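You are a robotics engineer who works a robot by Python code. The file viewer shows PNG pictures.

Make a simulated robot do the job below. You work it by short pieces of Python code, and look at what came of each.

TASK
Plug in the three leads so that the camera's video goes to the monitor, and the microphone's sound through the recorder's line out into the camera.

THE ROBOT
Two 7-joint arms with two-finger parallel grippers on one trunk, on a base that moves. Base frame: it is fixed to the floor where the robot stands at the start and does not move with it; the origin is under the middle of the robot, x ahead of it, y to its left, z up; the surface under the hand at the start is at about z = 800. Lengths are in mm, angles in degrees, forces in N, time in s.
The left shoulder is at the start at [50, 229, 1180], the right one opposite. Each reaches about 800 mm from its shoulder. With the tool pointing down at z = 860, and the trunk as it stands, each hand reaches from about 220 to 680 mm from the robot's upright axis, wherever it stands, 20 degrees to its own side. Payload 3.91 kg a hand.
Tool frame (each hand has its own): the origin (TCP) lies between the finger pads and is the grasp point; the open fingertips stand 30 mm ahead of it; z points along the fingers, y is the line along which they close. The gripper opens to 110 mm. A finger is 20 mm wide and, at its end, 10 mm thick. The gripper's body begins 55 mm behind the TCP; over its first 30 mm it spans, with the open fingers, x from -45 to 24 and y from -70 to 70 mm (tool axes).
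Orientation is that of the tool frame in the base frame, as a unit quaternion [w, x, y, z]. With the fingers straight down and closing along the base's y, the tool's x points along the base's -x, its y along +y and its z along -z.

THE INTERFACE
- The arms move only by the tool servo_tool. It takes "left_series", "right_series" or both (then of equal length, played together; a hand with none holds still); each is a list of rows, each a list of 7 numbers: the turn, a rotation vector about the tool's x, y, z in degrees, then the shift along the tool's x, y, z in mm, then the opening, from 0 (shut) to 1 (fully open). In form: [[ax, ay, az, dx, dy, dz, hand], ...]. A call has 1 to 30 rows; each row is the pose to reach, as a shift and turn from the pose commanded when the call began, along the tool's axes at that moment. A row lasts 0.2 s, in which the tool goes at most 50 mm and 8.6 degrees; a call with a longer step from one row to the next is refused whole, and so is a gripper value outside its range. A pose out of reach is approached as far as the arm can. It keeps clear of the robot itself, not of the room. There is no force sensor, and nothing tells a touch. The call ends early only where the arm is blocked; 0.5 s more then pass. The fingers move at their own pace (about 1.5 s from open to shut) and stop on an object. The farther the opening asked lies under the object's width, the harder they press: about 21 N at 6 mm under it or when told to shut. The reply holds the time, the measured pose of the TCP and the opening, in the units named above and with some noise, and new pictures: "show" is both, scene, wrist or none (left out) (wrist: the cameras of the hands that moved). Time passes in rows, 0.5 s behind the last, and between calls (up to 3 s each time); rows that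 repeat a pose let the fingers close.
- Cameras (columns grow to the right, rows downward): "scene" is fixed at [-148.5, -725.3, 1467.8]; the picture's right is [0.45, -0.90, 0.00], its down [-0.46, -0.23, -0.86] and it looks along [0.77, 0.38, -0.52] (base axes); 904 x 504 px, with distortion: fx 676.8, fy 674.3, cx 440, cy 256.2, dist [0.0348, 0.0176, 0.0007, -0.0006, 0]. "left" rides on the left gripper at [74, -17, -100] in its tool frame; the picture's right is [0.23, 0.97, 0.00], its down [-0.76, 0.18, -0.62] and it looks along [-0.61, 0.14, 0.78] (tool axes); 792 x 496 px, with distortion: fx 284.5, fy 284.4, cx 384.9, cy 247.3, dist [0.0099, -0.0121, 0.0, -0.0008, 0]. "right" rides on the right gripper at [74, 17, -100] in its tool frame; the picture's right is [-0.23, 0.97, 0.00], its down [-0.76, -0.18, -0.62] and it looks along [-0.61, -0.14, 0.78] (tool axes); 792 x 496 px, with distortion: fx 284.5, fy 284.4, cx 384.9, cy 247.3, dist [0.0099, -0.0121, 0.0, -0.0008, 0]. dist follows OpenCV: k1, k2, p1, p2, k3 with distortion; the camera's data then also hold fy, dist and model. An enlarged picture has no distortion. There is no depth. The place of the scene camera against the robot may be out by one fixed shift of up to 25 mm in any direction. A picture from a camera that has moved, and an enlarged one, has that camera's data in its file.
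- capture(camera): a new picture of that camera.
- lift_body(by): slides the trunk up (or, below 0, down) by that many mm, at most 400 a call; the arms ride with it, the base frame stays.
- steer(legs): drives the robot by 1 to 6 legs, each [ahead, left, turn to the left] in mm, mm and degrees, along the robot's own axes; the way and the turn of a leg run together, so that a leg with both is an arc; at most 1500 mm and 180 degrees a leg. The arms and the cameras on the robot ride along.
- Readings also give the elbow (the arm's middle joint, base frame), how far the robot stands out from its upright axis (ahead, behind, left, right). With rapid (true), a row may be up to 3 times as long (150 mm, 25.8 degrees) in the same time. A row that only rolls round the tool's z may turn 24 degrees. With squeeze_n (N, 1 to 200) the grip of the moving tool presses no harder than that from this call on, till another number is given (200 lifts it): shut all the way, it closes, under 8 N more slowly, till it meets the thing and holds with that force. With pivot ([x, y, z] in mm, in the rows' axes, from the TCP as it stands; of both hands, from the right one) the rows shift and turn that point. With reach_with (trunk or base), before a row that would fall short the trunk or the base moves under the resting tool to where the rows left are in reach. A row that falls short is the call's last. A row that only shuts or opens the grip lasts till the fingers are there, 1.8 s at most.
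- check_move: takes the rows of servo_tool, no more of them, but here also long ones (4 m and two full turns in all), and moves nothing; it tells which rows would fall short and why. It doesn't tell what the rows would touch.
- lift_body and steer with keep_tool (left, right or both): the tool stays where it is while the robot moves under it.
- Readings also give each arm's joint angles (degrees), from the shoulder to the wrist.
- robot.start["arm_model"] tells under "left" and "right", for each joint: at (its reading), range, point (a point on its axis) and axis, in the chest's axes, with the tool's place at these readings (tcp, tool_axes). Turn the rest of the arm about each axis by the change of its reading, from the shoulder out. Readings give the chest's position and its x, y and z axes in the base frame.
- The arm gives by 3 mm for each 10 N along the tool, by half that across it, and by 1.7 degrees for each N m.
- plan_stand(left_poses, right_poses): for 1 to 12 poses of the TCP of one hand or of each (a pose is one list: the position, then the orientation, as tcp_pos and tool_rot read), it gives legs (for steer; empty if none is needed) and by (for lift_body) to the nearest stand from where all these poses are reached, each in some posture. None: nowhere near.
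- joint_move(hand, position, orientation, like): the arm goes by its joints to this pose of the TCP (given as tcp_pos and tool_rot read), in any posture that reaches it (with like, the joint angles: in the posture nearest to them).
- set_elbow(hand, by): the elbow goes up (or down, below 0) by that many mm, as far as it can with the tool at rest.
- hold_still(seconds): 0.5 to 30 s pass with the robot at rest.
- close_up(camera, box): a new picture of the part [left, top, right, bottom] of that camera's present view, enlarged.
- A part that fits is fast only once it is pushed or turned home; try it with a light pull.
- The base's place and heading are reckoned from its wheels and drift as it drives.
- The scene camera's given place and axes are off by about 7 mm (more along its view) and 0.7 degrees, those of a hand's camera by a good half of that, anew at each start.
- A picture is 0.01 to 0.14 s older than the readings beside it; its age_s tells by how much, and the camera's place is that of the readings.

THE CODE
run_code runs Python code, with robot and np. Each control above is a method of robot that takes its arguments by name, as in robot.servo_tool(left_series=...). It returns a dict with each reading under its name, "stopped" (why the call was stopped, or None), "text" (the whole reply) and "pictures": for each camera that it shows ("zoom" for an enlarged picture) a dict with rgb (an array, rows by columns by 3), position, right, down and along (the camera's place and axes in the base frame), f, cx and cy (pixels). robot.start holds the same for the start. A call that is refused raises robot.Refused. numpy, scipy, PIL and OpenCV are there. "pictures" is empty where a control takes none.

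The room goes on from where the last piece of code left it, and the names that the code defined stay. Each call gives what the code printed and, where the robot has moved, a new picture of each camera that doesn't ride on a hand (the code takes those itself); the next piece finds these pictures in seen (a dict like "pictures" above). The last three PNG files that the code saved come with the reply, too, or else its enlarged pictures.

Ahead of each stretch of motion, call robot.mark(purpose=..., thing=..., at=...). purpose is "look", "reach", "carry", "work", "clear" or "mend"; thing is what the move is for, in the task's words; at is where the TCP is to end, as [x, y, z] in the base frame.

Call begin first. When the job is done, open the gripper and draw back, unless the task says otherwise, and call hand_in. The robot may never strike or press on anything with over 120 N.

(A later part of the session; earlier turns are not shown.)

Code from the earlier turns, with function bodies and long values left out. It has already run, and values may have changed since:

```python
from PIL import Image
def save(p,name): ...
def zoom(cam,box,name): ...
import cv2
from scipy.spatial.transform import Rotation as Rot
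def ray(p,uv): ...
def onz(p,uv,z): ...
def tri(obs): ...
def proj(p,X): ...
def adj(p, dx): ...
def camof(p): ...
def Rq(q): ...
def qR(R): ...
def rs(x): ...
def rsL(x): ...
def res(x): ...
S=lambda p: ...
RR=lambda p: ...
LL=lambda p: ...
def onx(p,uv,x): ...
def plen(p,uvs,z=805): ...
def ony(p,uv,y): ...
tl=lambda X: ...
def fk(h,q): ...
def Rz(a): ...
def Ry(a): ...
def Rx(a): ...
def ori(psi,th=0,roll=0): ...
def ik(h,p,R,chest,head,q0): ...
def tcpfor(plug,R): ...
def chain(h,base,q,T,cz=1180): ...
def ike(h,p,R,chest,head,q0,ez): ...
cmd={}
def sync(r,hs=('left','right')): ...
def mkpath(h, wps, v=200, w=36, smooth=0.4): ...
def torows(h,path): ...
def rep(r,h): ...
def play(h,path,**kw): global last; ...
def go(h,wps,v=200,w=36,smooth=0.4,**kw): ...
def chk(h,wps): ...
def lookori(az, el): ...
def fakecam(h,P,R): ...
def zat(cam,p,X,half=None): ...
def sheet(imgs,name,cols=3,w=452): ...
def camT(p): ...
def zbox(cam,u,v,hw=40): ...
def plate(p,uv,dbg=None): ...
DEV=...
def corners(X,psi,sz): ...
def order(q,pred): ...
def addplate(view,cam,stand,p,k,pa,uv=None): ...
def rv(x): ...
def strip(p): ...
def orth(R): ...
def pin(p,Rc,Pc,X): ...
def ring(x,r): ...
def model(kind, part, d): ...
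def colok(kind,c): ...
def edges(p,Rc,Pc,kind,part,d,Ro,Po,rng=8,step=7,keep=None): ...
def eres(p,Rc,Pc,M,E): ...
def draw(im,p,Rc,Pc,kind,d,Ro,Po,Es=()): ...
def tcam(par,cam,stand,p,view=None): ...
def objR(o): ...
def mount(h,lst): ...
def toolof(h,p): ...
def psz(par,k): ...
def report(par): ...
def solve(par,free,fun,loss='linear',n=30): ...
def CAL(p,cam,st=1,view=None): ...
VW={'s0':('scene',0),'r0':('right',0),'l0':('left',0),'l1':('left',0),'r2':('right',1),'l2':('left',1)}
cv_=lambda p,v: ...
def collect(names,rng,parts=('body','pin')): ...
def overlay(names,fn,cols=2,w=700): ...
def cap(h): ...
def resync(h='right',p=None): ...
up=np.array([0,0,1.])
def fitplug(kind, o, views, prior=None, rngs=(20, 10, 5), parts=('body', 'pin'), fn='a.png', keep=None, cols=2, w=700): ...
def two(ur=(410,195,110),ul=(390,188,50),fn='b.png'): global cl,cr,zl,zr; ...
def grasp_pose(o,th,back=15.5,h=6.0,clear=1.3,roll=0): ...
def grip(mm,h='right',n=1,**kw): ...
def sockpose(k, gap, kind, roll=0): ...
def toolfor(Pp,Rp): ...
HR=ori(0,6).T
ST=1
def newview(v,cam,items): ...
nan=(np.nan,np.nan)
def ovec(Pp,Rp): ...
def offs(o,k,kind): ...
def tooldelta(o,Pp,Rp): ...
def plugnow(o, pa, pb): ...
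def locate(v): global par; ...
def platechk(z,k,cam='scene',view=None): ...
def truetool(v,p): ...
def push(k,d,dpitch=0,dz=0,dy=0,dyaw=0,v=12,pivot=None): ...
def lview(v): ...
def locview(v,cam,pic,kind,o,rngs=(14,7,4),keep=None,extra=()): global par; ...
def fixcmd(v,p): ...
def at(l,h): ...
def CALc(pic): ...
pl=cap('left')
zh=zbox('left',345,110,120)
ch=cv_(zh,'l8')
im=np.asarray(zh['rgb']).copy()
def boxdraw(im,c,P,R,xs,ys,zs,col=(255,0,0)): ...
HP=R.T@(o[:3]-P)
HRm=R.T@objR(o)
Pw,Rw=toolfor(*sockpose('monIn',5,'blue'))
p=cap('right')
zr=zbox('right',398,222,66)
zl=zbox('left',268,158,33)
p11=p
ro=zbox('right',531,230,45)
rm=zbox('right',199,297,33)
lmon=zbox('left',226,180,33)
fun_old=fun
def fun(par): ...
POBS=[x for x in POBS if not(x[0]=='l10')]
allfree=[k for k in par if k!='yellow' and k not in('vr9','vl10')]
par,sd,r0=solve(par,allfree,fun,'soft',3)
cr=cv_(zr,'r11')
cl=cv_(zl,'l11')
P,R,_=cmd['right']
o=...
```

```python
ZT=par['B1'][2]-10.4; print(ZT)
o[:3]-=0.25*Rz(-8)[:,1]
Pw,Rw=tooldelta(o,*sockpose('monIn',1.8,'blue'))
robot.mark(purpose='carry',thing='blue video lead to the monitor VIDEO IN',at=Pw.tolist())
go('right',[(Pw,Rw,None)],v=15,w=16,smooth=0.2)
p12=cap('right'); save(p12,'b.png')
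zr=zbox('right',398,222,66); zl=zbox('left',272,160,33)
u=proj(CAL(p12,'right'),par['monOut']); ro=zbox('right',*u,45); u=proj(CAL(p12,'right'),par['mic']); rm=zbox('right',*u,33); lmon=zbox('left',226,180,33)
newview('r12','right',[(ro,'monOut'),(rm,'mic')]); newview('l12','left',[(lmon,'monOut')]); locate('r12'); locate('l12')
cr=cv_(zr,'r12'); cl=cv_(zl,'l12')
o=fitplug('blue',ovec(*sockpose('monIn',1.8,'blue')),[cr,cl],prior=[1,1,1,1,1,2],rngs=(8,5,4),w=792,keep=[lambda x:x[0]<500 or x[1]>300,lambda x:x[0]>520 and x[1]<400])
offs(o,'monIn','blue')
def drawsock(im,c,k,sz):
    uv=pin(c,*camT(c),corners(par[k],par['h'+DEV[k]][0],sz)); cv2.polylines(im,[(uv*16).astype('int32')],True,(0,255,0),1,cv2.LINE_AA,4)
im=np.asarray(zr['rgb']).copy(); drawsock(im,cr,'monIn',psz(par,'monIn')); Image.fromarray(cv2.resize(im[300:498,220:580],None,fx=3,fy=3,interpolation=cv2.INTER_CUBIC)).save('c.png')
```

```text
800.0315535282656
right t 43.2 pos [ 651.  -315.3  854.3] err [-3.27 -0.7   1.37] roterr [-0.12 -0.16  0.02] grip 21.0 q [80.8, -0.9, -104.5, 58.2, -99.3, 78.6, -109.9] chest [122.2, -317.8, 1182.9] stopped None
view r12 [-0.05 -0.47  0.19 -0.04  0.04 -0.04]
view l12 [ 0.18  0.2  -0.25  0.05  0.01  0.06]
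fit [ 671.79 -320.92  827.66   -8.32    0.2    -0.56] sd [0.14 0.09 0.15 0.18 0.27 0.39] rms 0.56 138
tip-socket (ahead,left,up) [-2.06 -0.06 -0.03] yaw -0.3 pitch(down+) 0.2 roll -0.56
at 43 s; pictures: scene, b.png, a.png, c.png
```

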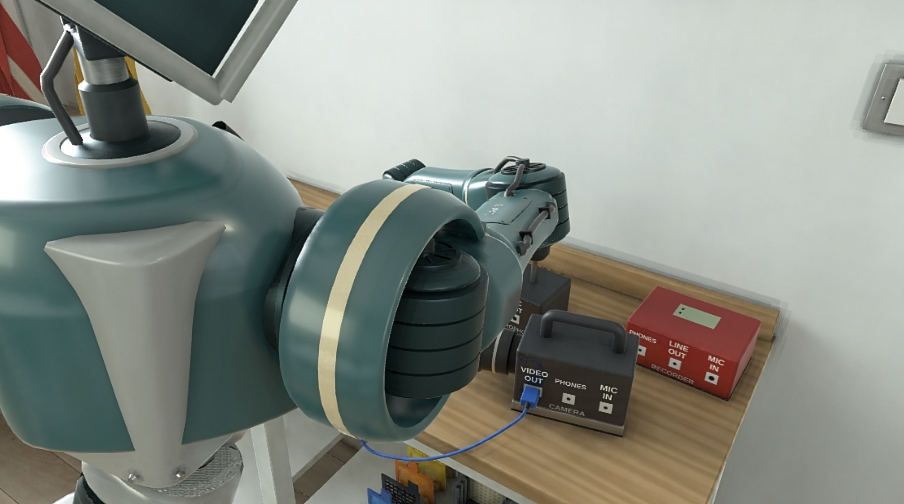

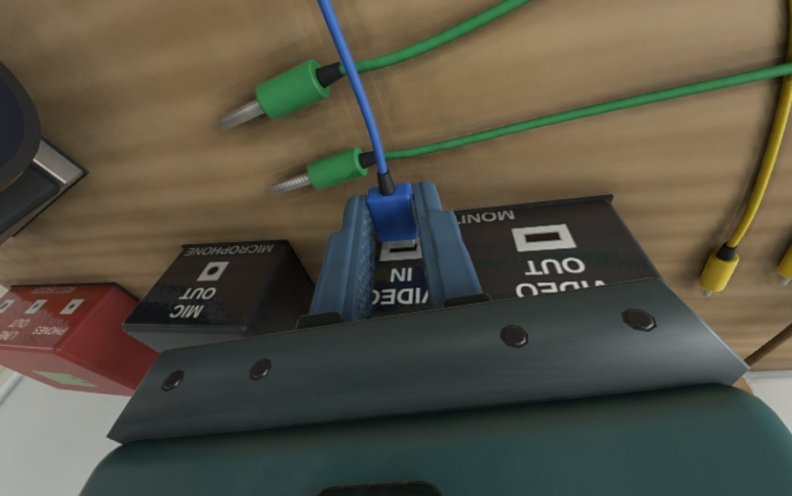

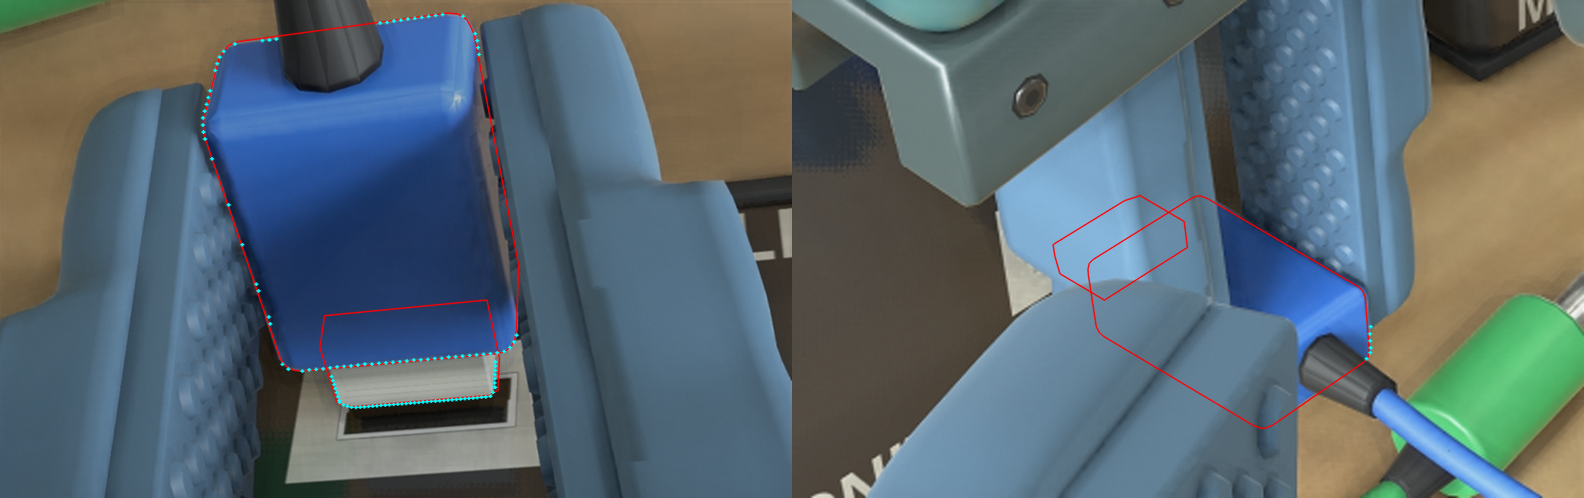

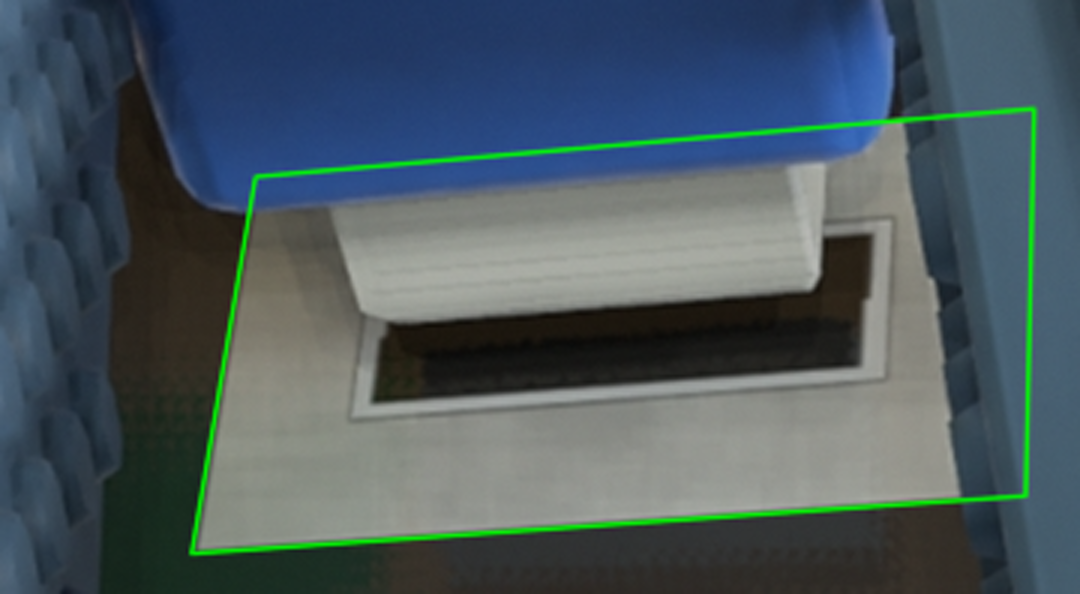

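```python
o[:3]-=0.15*Rz(-8)[:,1]
def insert(o,k,kind,over,free,dp=-1.2,v=14,roll=None):
    l=par[kind][4 if kind=='blue' else 3]; rl=0 if kind=='blue' else o[5]
    w0=tooldelta(o,*sockpose(k,0.3,kind,rl)); w1=tooldelta(o,*sockpose(k,-free,kind,rl))
    Pp,Rp=sockpose(k,-l-over,kind,rl); Rs=Rz(par['h'+DEV[k]][0]); D=Rs@Ry(dp)@Rs.T; c=Pp+Rs[:,0]*l*0.5
    w2=tooldelta(o,c+D@(Pp-c),D@Rp)
    return [(*w0,None,10),(*w1,None,v),(*w2,None,v)]
wps=insert(o,'monIn','blue',7.5,3)
robot.mark(purpose='work',thing='blue video lead into the monitor VIDEO IN',at=wps[-1][0].tolist())
go('right',wps,smooth=0.2)
def rview(v,ks):
    global pR
    pR=cap('right'); it=[]
    for k in ks:
        u=proj(CAL(pR,'right',ST),par[k]); it.append((zbox('right',*u,45),k))
    newview(v,'right',it); locate(v); P,R=truetool(v,pR)
    k=ks[0]; Rs=Rz(par['h'+DEV[k]][0]); print('true-cmd in socket axes',Rs.T@(P-cmd['right'][0]),Rs.T@np.degrees(Rot.from_matrix(R@cmd['right'][1].T).as_rotvec()))
rview('r13',['monOut','mic'])
zr=zbox('right',398,222,66); zl=zbox('left',272,160,33); cr=cv_(zr,'r13')
lmon=zbox('left',226,180,33); newview('l13','left',[(lmon,'monOut')]); locate('l13'); cl=cv_(zl,'l13')
P,R=truetool('r13',pR); P0,R0_=truetool('r12',p12); D=R@R0_.T
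o13=fitplug('blue',ovec(P+D@(o[:3]-P0),D@objR(o)),[cr],prior=[.5,.5,.5,1,1,2],rngs=(8,5,4),parts=('body',),w=792,keep=[lambda x:x[0]<500 or x[1]>300],fn=None)
offs(o13,'monIn','blue'); sheet([zr['rgb'],zl['rgb']],'b.png',2,792)
```

```text
right t 45.0 pos [ 664.1 -318.3  852.9] err [-7.8  -1.04  0.48] roterr [-0.31  0.76  0.22] grip 20.9 q [80.5, -1.8, -104.4, 54.7, -99.2, 77.7, -112.7] chest [120.3, -318.8, 1182.6] stopped None
view r13 [-0.19  0.77 -0.14 -0.   -0.02  0.05]
true-cmd in socket axes [-7.34  0.08  0.2 ] [-0.23  0.83  0.24]
view l13 [ 0.29  0.34 -0.07  0.06 -0.02  0.08]
fit [ 682.53 -321.92  827.49   -7.82    0.58    0.11] sd [0.21 0.11 0.19 0.27 0.54 0.5 ] rms 0.3 71
tip-socket (ahead,left,up) [ 8.72  0.52 -0.25] yaw 0.2 pitch(down+) 0.58 roll 0.11
at 45 s; pictures: scene, b.png
```

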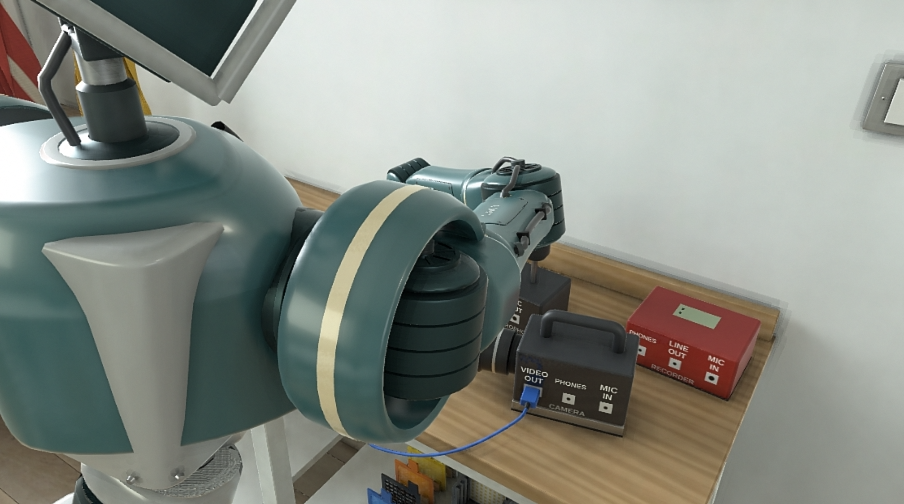

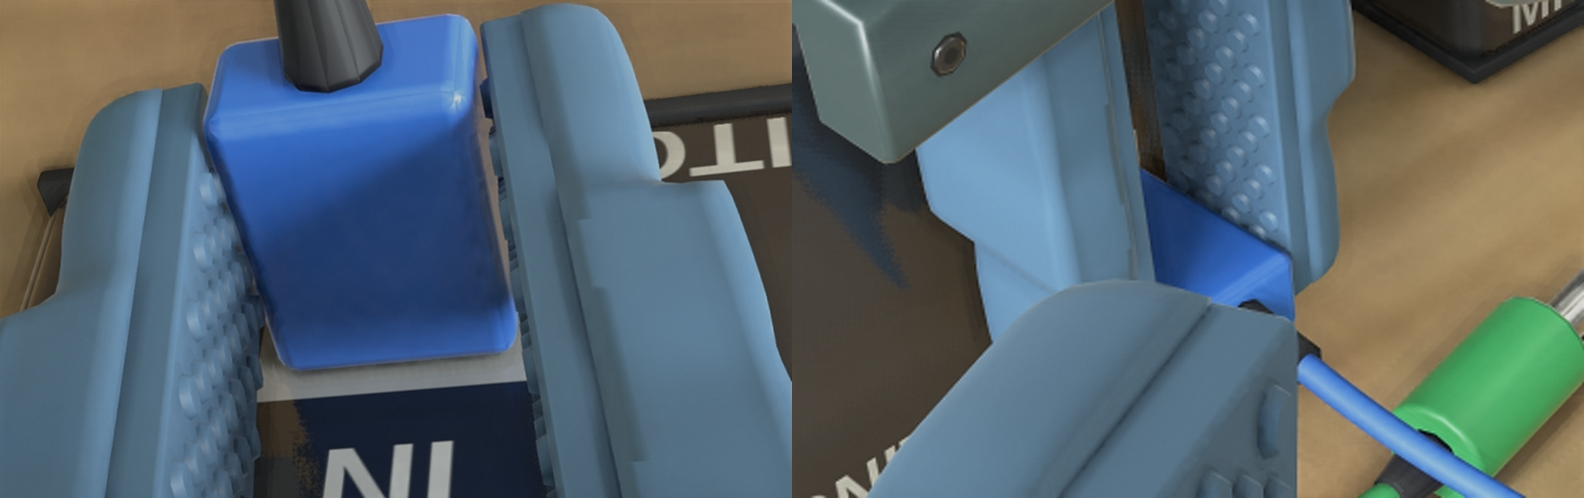

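```python
wp=push('monIn',-9.6,1.2,v=18)
robot.mark(purpose='work',thing='blue video lead in the monitor VIDEO IN (light pull)',at=wp[0].tolist())
go('right',[wp],smooth=0.2)
rview('r14',['monOut','mic'])
zr=zbox('right',398,222,66); cr=cv_(zr,'r14')
o14=fitplug('blue',o13,[cr],prior=[1,.5,.3,1,1,2],rngs=(8,5,4),parts=('body',),w=792,keep=[lambda x:x[0]<500 or x[1]>300],fn='a.png',cols=1)
offs(o14,'monIn','blue')
zg=zbox('right',310,120,130); save(zg,'b.png'); cg=cv_(zg,'r14')
for n in('G1','G2'): print(n,fitplug('green',par[n],[cg],prior=[3,3,.2,5,.5,.01],rngs=(12,6,4),parts=('body',),fn=None)-par[n])
```

```text
right t 46.1 pos [ 664.  -318.4  852.9] err [ 1.09 -2.41  0.25] roterr [-0.15 -0.8   0.15] grip 20.9 q [80.7, -1.1, -104.3, 56.3, -99.6, 77.4, -111.7] chest [121.9, -317.8, 1182.4] stopped None
view r14 [0.79 0.38 0.46 0.02 0.02 0.03]
true-cmd in socket axes [ 1.61 -0.02 -0.1 ] [-0.01 -0.67  0.2 ]
fit [ 682.38 -321.85  827.58   -7.9     0.82    0.18] sd [0.21 0.1  0.17 0.26 0.58 0.49] rms 0.57 71
tip-socket (ahead,left,up) [ 8.57  0.55 -0.2 ] yaw 0.12 pitch(down+) 0.82 roll 0.18
fit [ 596.68 -358.97  807.4   -89.21   -0.63   -0.  ] sd [0.07 0.14 0.19 0.4  0.49 0.01] rms 0.44 49
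G1 [0.27 0.25 0.05 0.78 0.16 0.  ]
fit [ 636.53 -358.52  807.27  -89.54   -0.62   -0.  ] sd [0.12 0.14 0.18 0.38 0.49 0.01] rms 0.26 74
G2 [-0.05  0.18  0.03  0.33  0.07 -0.  ]
at 46 s; pictures: scene, a.png, b.png
```

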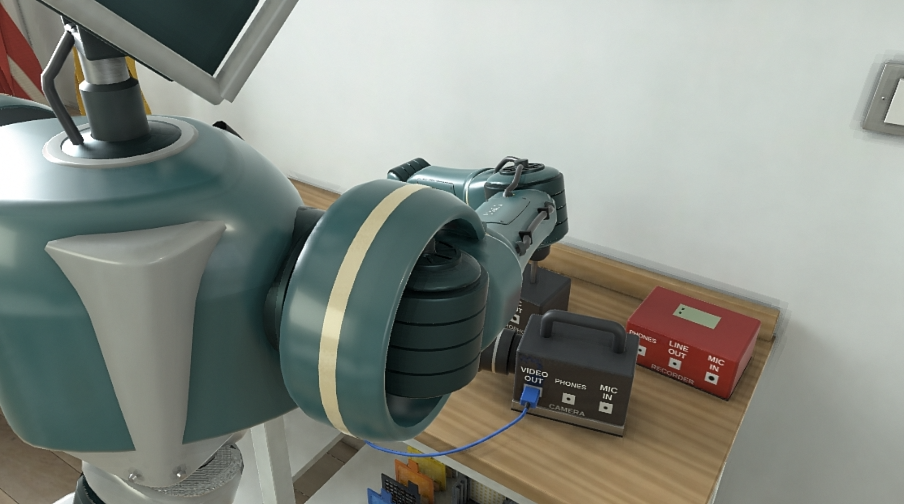

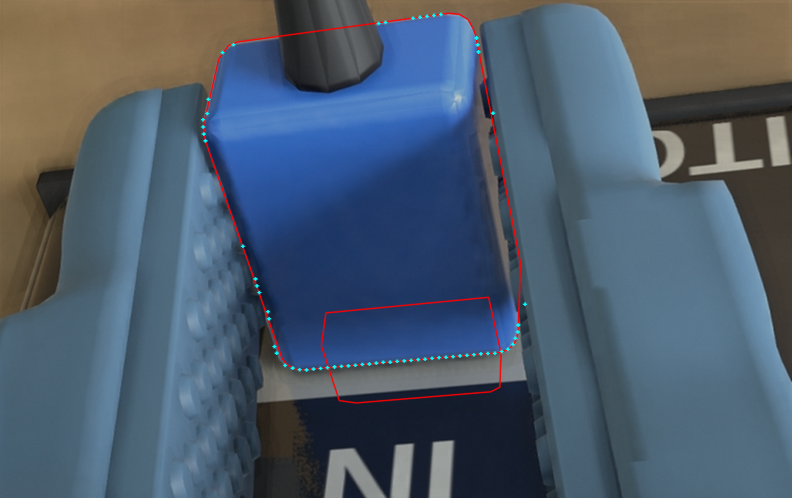

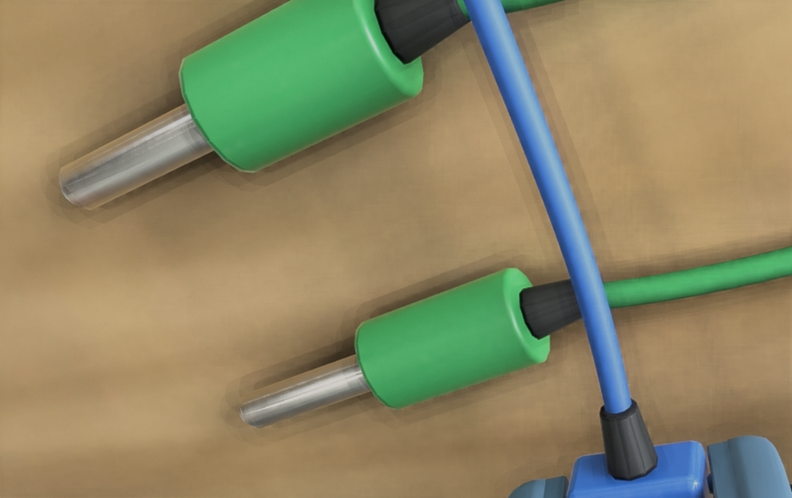

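```python
P,R,_=cmd['right']
oG=np.r_[636.55,-358.6,807.3,-89.7,0,0]
Pg,Rg=grasp_pose(oG,9,back=13,h=7.4,clear=1.5); Pg=Pg+[-1.2,0,0]; print(Pg)
robot.mark(purpose='clear',thing='blue video lead in the monitor VIDEO IN',at=(P-24*R[:,2]).tolist())
f=Rz(-8)[:,0]
pre=[(P+1.5*f,R,29),(P+1.5*f,R,30),(P+1.5*f-3*R[:,2],R,30),(P-13*R[:,2],R,30),(P-24*R[:,2],R,30)]
play('right',pre)
robot.mark(purpose='reach',thing='green microphone lead, first plug',at=Pg.tolist())
go('right',[((642,-325,892),ori(-30,7,-4),28),((634,-346,885),ori(-80,9),23),(Pg+[0,-4,28],Rg,23),(Pg+[0,-1,8],Rg,23,50),(Pg,Rg,23,30)],v=110,w=40,smooth=0.3)
pR=cap('right'); save(pR,'a.png'); two((396,205,110),(296,172,36),fn=None); cr=CALc(zr)
o=fitplug('green',oG,[cr],prior=[3,3,.3,5,.5,.01],rngs=(14,8,4),parts=('body',),fn='b.png',cols=1,w=792); save(zl,'c.png')
P,R,_=cmd['right']; print('plug in tool',R.T@(o[:3]-P))
```

```text
[ 635.26 -341.56  832.92]
right t 47.5 pos [ 658.7 -311.7  876.6] err [-2.09  0.84  0.29] roterr [-0.24 -0.33  0.23] grip 30.2 q [83.0, -0.6, -103.2, 58.6, -98.2, 80.0, -110.8] chest [123.0, -318.8, 1182.3] stopped None
right t 51.0 pos [ 634.1 -342.3  832.9] err [-1.16 -0.74 -0.02] roterr [-0.09 -0.45  0.14] grip 23.1 q [77.5, 4.1, -102.0, 62.7, -100.5, 80.7, -28.7] chest [122.9, -318.8, 1182.3] stopped None
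fit [ 637.3  -357.51  807.24  -89.58    0.11   -0.  ] sd [0.1  0.31 0.28 0.32 0.49 0.01] rms 0.28 53
plug in tool [-11.75   1.95  27.86]
at 51 s; pictures: scene, a.png, b.png, c.png
```

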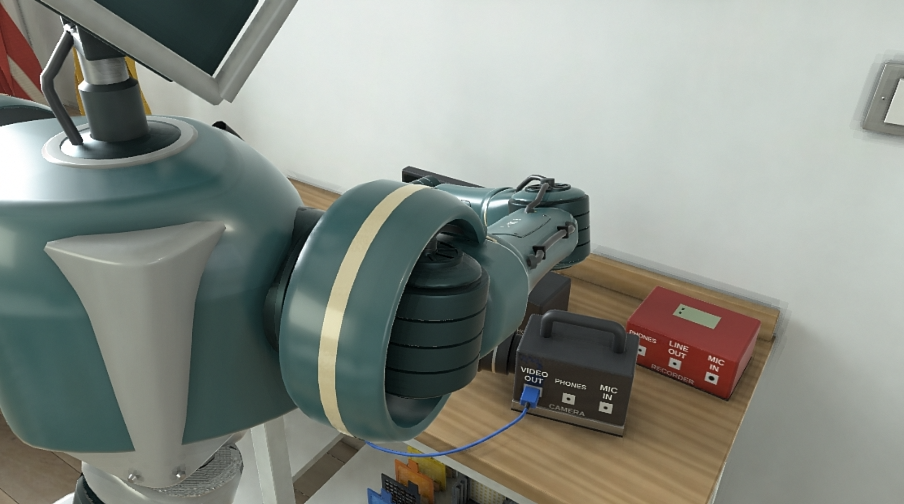

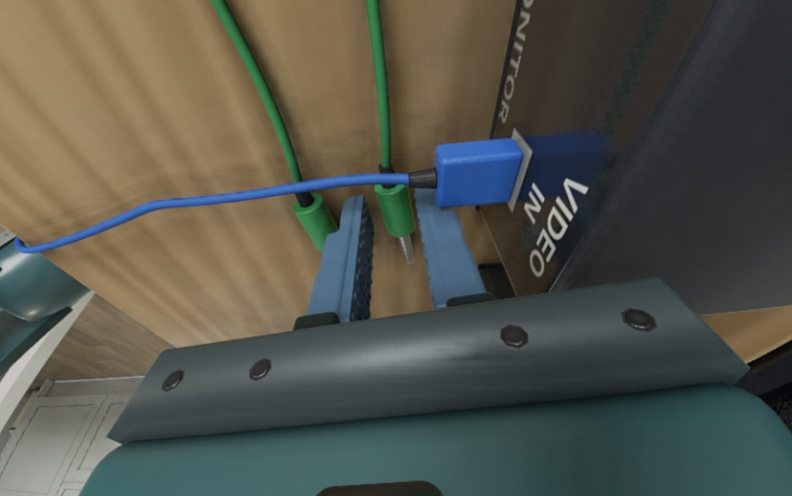

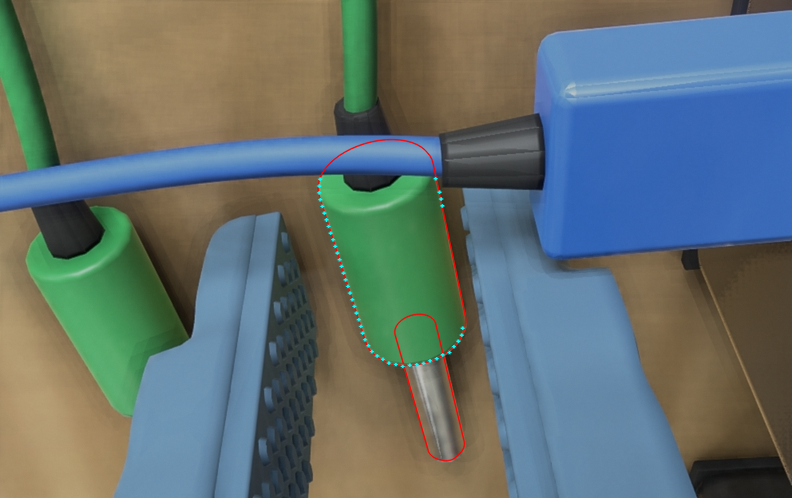

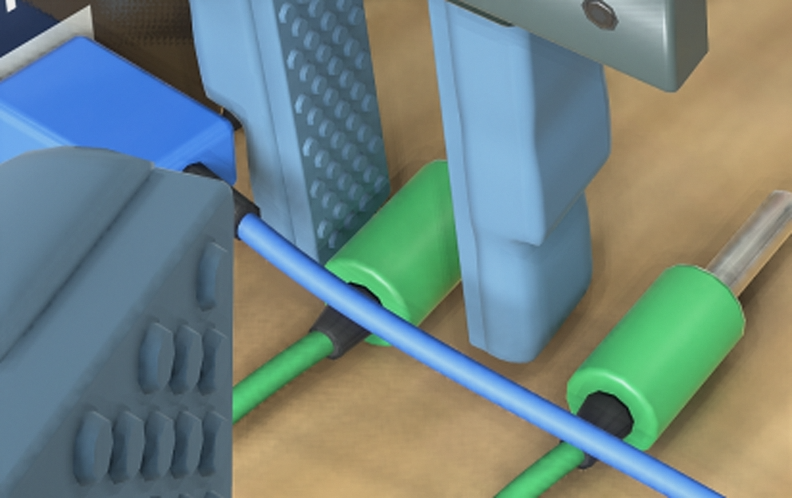

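```python
P,R,_=cmd['right']
robot.mark(purpose='reach',thing='green microphone lead, first plug',at=(P+[0.8,1.5,0]).tolist())
play('right',[(P+[0.5,0.9,0],R,18.5),(P+[0.8,1.5,0],R,18.5),(P+[0.8,1.5,0],R,0),(P+[0.8,1.5,0],R,0)])
zr=zbox('right',398,222,80); cr=CALc(zr); P,R,_=cmd['right']
o=fitplug('green',np.r_[P[0],o[1:]],[cr],prior=[3,3,.3,5,.5,.01],rngs=(14,8,4),fn='a.png',cols=1,w=792)
HP=R.T@(o[:3]-P); HR=ori(0,9).T; print(HP)
zl=zbox('left',350,200,140); save(zl,'b.png')
```

```text
right t 52.3 pos [ 634.6 -340.9  833.7] err [-1.46 -0.84  0.78] roterr [-0.   -0.54  0.07] grip 13.6 q [77.5, 3.8, -102.0, 62.3, -100.5, 80.7, -28.8] chest [122.9, -318.9, 1182.3] stopped None
fit [ 635.33 -360.26  803.96  -90.15    0.19    0.  ] sd [0.06 0.37 0.35 0.11 0.32 0.01] rms 1.09 118
[-15.41  -0.84  31.76]
at 52 s; pictures: scene, a.png, b.png
```

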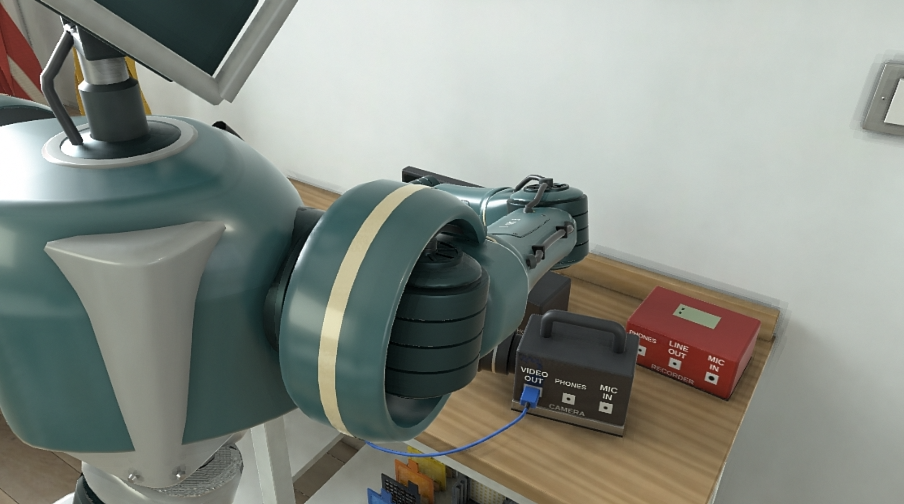

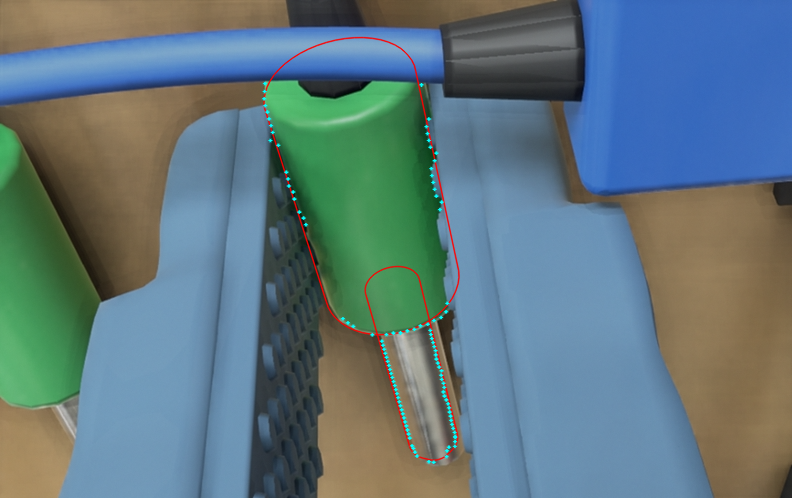

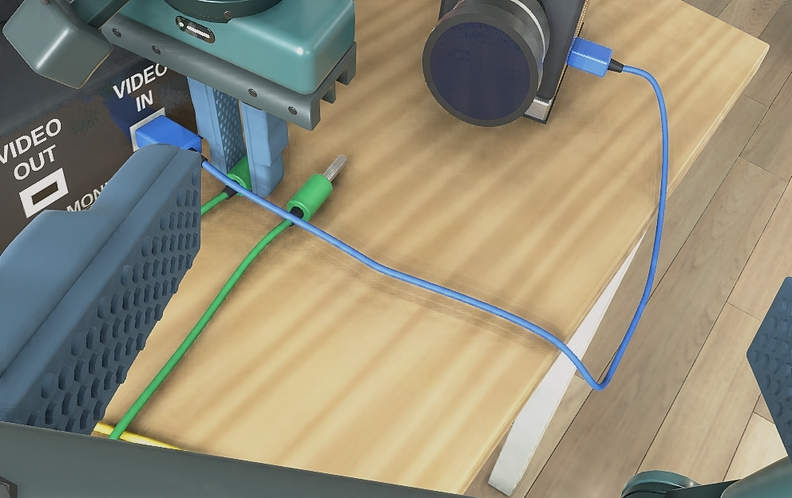

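```python
HP=np.array([-13.3,0,27.9])
Pw,Rw=toolfor(*sockpose('mic',5,'green')); print(Pw)
robot.mark(purpose='carry',thing='green lead to the microphone MIC OUT',at=Pw.tolist())
go('right',[((634,-352,842),None,None,60),((629,-380,858),ori(-82,9),None),((617,-418,860),ori(-50,9),None),(Pw-6*Rz(-11)[:,0]+[0,2,2],Rw,None),(Pw,Rw,None,25)],v=110,w=38,smooth=0.3)
pR=cap('right'); save(pR,'a.png'); pl=cap('left'); save(pl,'c.png')
zr=zbox('right',398,232,80); zl=zbox('left',326,128,33); sheet([zr['rgb'],zl['rgb']],'b.png',2,792)
```

```text
[ 620.94 -446.21  853.15]
right t 55.6 pos [ 620.  -446.2  852.1] err [-0.94  0.01 -1.05] roterr [-0.19 -0.2   0.01] grip 13.6 q [84.0, 29.3, -107.6, 91.4, -105.7, 67.6, -101.7] chest [123.0, -318.8, 1182.3] stopped None
at 56 s; pictures: scene, a.png, c.png, b.png
```

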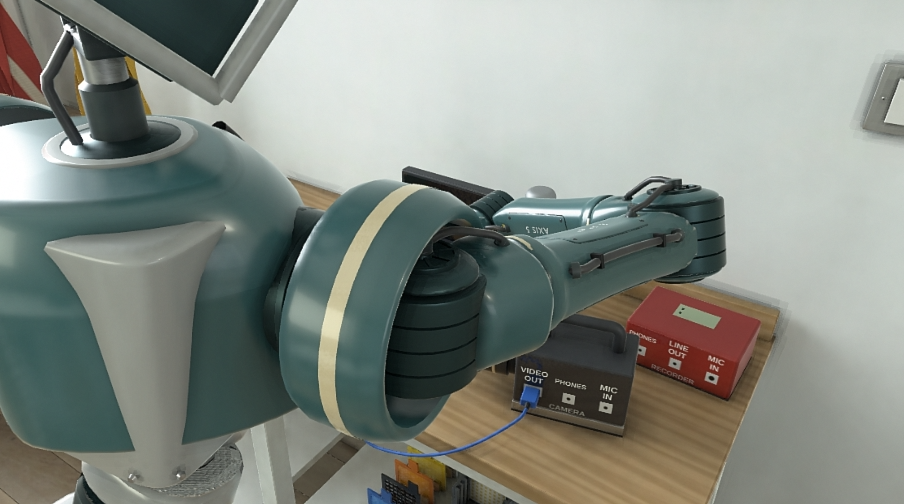

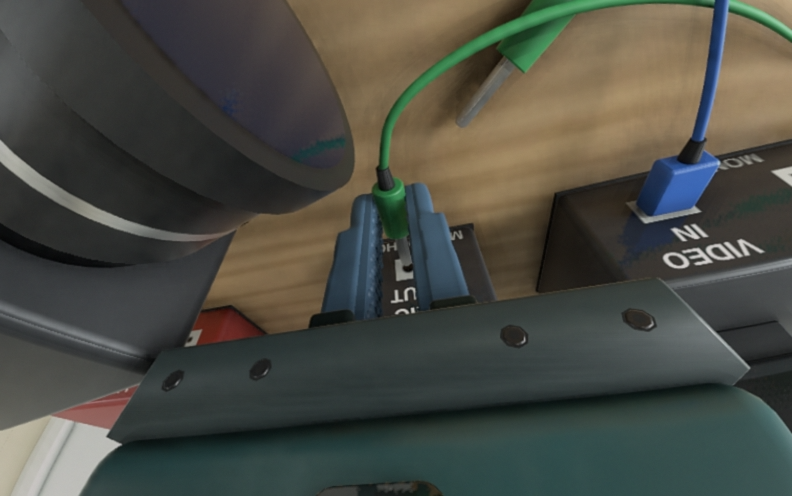

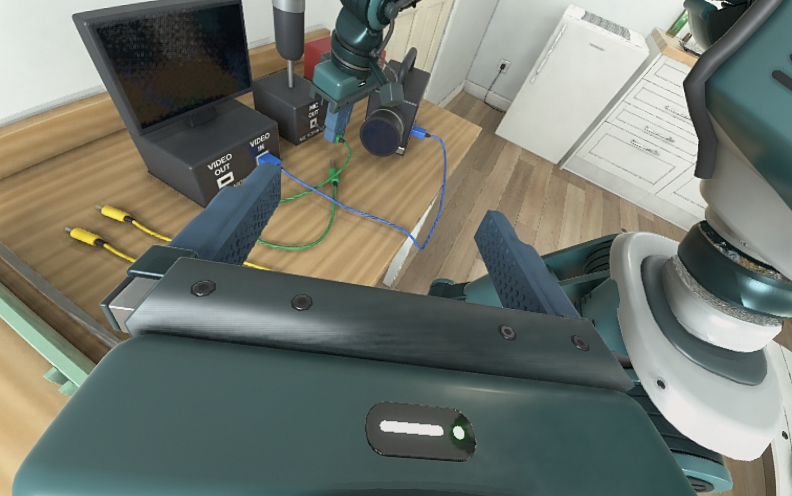

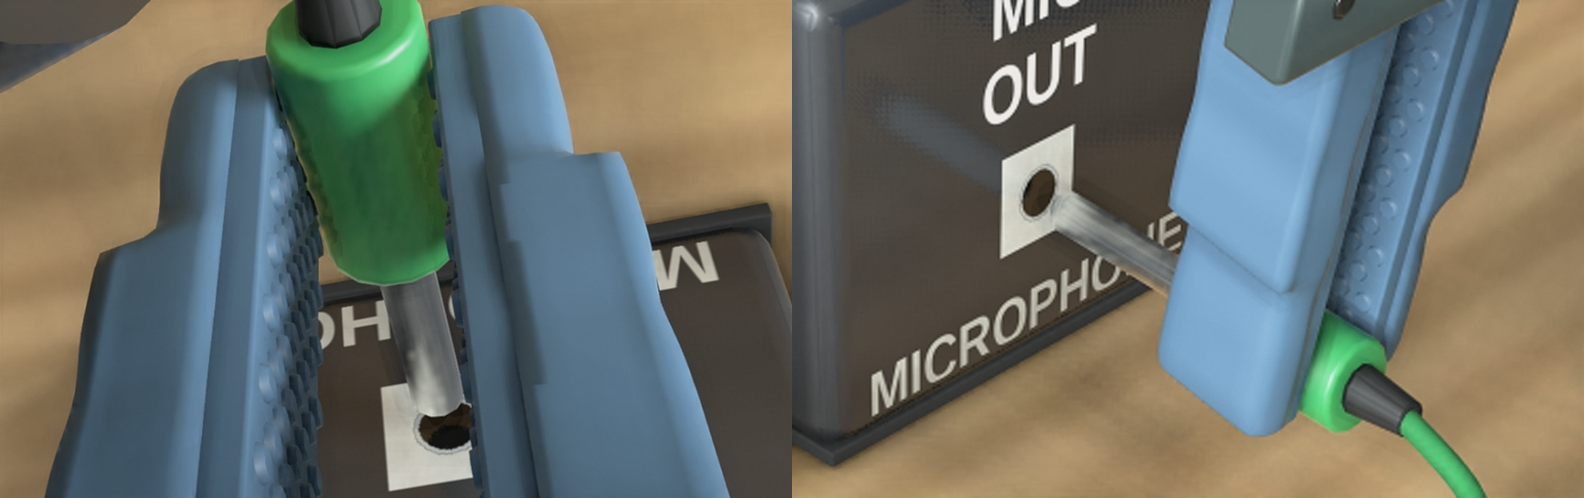

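```python
def refine(p,uv,w=7):
    g=cv2.GaussianBlur(np.asarray(p['rgb']).min(axis=2).astype('float32'),(0,0),1.0); c=np.array([[uv]],'float32')
    return cv2.cornerSubPix(g,c,(w,w),(1,1),(3,40,0.01))[0,0].astype(float)
def lplate(v,z,k,uvs,cam):
    VW.setdefault(v,(cam,ST)); par.setdefault('v'+v,np.zeros(6))
    pred=np.array([proj(CAL(z,cam,ST),X) for X in corners(par[k],par['h'+DEV[k]][0],psz(par,k))]); q=np.full((4,2),np.nan)
    for uv in uvs:
        r_=refine(z,uv); q[np.argmin(np.linalg.norm(pred-uv,axis=1))]=r_ if np.linalg.norm(r_-uv)<2.5 else uv
    POBS.append((v,cam,ST,strip(z),k,q)); print(v,k,(q-pred).ravel().round(1))
def crop(z,c,kind,o,k,box,sc=3):
    im=np.asarray(z['rgb'])[box[1]:box[3],box[0]:box[2]]; im=cv2.resize(im,None,fx=sc,fy=sc,interpolation=cv2.INTER_CUBIC)
    q=dict(c); q['f']=c['f']*sc; q['cx']=(c['cx']-box[0]+0.5)*sc-0.5; q['cy']=(c['cy']-box[1]+0.5)*sc-0.5
    raw=im.copy(); draw(im,q,*camT(q),kind,par[kind],objR(o),o[:3]); drawsock(im,q,k,psz(par,k)); return np.hstack([raw,im])
p15=pR
lmon=zbox('left',226,180,33); newview('l15','left',[(lmon,'monOut')]); lplate('l15',zl,'mic',[(210,160),(282,124),(209,258)],'left')
lplate('r15',zr,'mic',[(381,387),(388,491)],'right'); locate('l15'); locate('r15')
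cr=cv_(zr,'r15'); cl=cv_(zl,'l15'); P,R=truetool('r15',p15); print(P-cmd['right'][0])
kR=lambda x:(x[0]<425 and x[1]>272) or x[1]>395 or x[1]<75 or (265<x[1]<290 and x[0]<440)
kL=lambda x:x[0]<372 or x[0]>545
o=fitplug('green',ovec(P+R@HP,R@HR)*[1,1,1,1,1,0],[cr,cl],prior=[2,2,2,.7,1.5,.01],rngs=(10,7,4),w=792,keep=[kR,kL])
offs(o,'mic','green'); print(R.T@(o[:3]-P))
Image.fromarray(np.vstack([crop(zr,cr,'green',o,'mic',(310,260,550,498)),crop(zl,cl,'green',o,'mic',(180,110,420,320))])).save('b.png')
```

```text
l15 mic [-7.9  1.4 -8.3  1.8  nan  nan -7.7  1.3]
r15 mic [ nan  nan -6.7 -4.8 -6.5 -4.3  nan  nan]
view l15 [-0.24  0.    0.15 -0.04  0.02 -0.09]
view r15 [ 0.47  0.49  0.42  0.02 -0.04  0.04]
[ 0.06 -0.01  0.24]
fit [ 638.51 -449.62  827.04  -11.43   -0.5     0.  ] sd [0.1  0.06 0.1  0.11 0.21 0.01] rms 0.6 156
tip-socket (ahead,left,up) [-4.61 -0.15 -0.39] yaw -0.36 pitch(down+) -0.5 roll 0.0
[-13.37   0.04  28.87]
at 56 s; pictures: a.png, b.png
```

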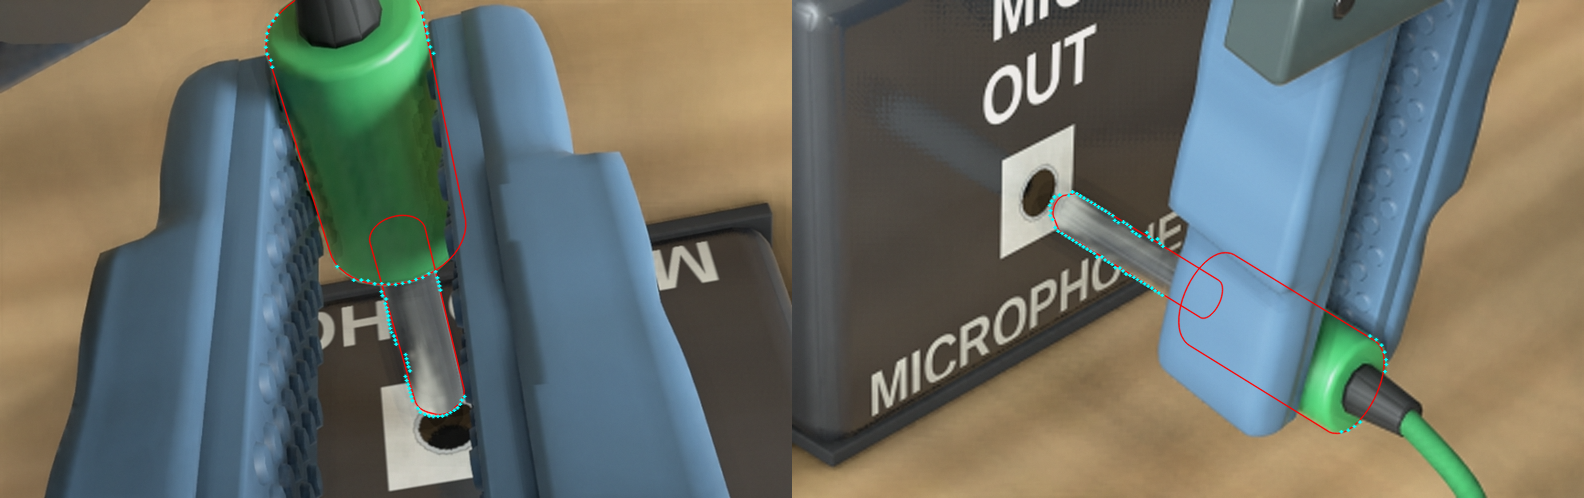

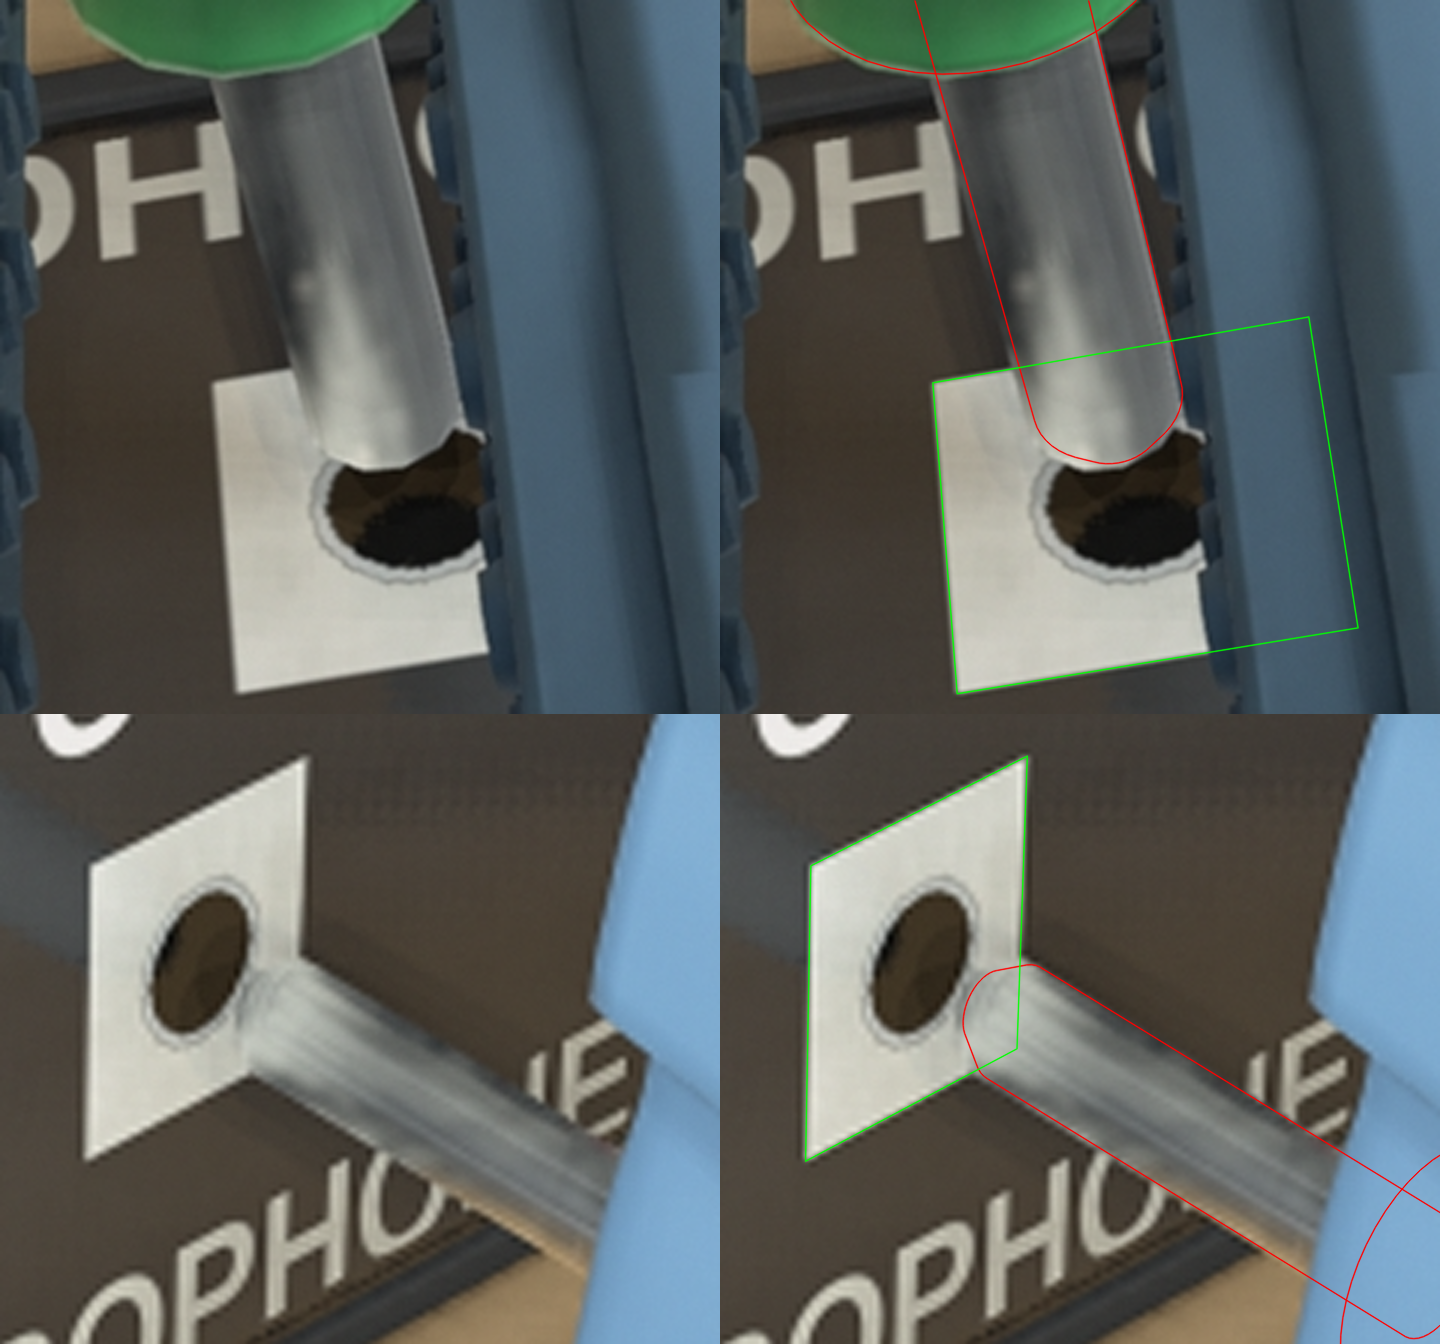

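```python
par['green']=np.array([27.95,14.85,0.65,29.1,6.25,1.05])
o=fitplug('green',o,[cr,cl],prior=[2,2,2,.7,1.5,.01],rngs=(5,4),fn=None,keep=[kR,kL]); offs(o,'mic','green')
fixcmd('r15',p15); HP=cmd['right'][1].T@(o[:3]-cmd['right'][0]); HRm=cmd['right'][1].T@objR(o)
w0=tooldelta(o,*sockpose('mic',1.0,'green')); w1=tooldelta(o,*sockpose('mic',-4,'green')); w2=tooldelta(o,*sockpose('mic',-26,'green'))
robot.mark(purpose='work',thing='green lead into the microphone MIC OUT',at=w2[0].tolist())
go('right',[(*w0,None,12),(*w1,None,12),(*w2,None,22)],smooth=0.2)
pR=cap('right'); Rs=Rz(par['hmic'][0]); print(Rs.T@(toolof('right',pR)[0]-cmd['right'][0]))
zr=zbox('right',398,225,80); zl=zbox('left',322,128,33); sheet([zr['rgb'],zl['rgb']],'b.png',2,792)
```

```text
fit [ 638.58 -449.71  827.    -11.61   -0.08   -0.  ] sd [0.1  0.07 0.1  0.11 0.21 0.01] rms 0.42 152
tip-socket (ahead,left,up) [-4.14 -0.32 -0.64] yaw -0.54 pitch(down+) -0.08 roll -0.0
true-cmd [ 0.06 -0.01  0.24] [-0.07 -0.21  0.02]
right t 58.1 pos [ 646.7 -452.3  855.5] err [-3.9  -0.16  1.41] roterr [-0.12  0.51 -0.09] grip 13.6 q [83.6, 27.5, -106.5, 84.2, -102.7, 67.4, -108.1] chest [122.5, -319.0, 1181.2] stopped None
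[-3.4   0.19  0.08]
at 58 s; pictures: scene, b.png
```

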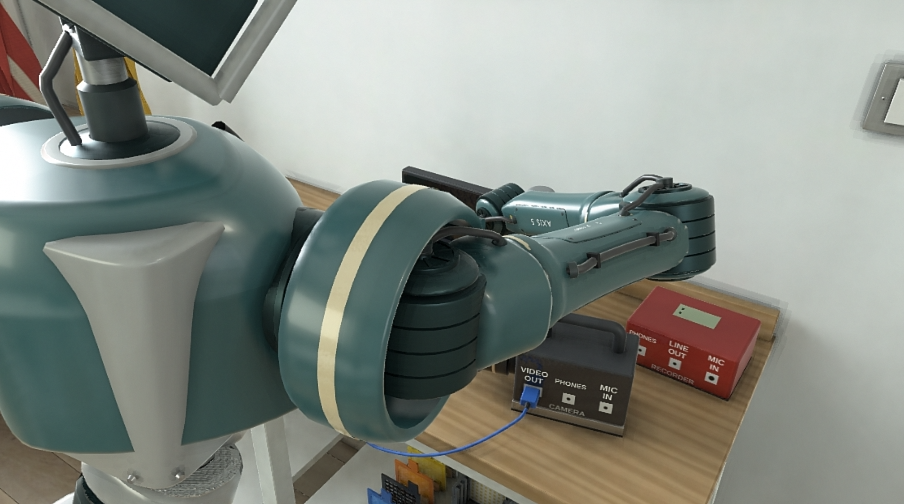

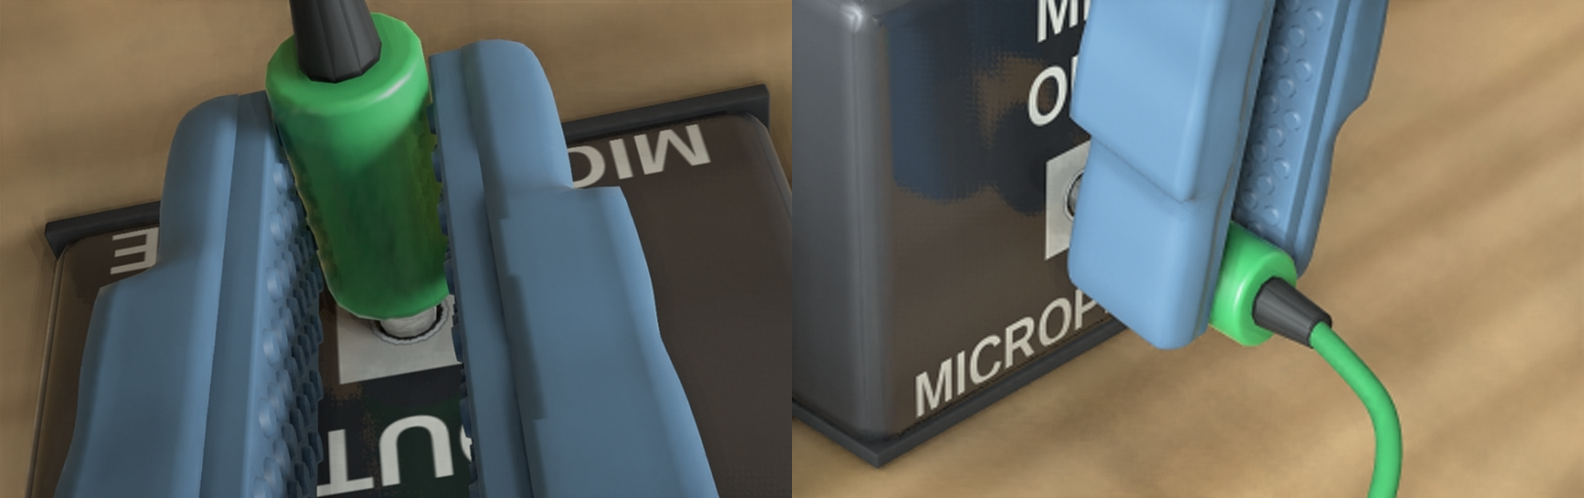

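```python
wp=push('mic',11.3,-1.2,v=14,pivot=par['mic']+12*Rs[:,0])
robot.mark(purpose='work',thing='green lead into the microphone MIC OUT',at=wp[0].tolist())
go('right',[wp],smooth=0.2)
pR=cap('right'); print(Rs.T@(toolof('right',pR)[0]-cmd['right'][0]))
zr=zbox('right',398,225,80); zl=zbox('left',322,128,33); sheet([zr['rgb'],zl['rgb']],'b.png',2,792)
lmon=zbox('left',226,180,33); newview('l16','left',[(lmon,'monOut')]); locate('l16'); cl=cv_(zl,'l16'); cr=CAL(zr,'right')
for c_,z_,fn in[(cr,zr,'a.png'),(cl,zl,'c.png')]:
    im=np.asarray(z_['rgb']).copy(); oo=ovec(*sockpose('mic',-29.1,'green')); draw(im,c_,*camT(c_),'green',par['green'],objR(oo),oo[:3]); drawsock(im,c_,'mic',psz(par,'mic')); Image.fromarray(im).save(fn)
```

```text
right t 59.3 pos [ 652.6 -452.5  853.6] err [-8.55  1.71  0.2 ] roterr [ 0.2   1.22 -0.19] grip 13.6 q [83.4, 27.1, -106.3, 82.5, -102.7, 66.8, -109.3] chest [120.8, -317.8, 1182.0] stopped None
[-6.74  0.3   0.07]
view l16 [ 0.06 -0.45  0.22 -0.07 -0.03 -0.04]
at 59 s; pictures: scene, b.png, a.png, c.png
```

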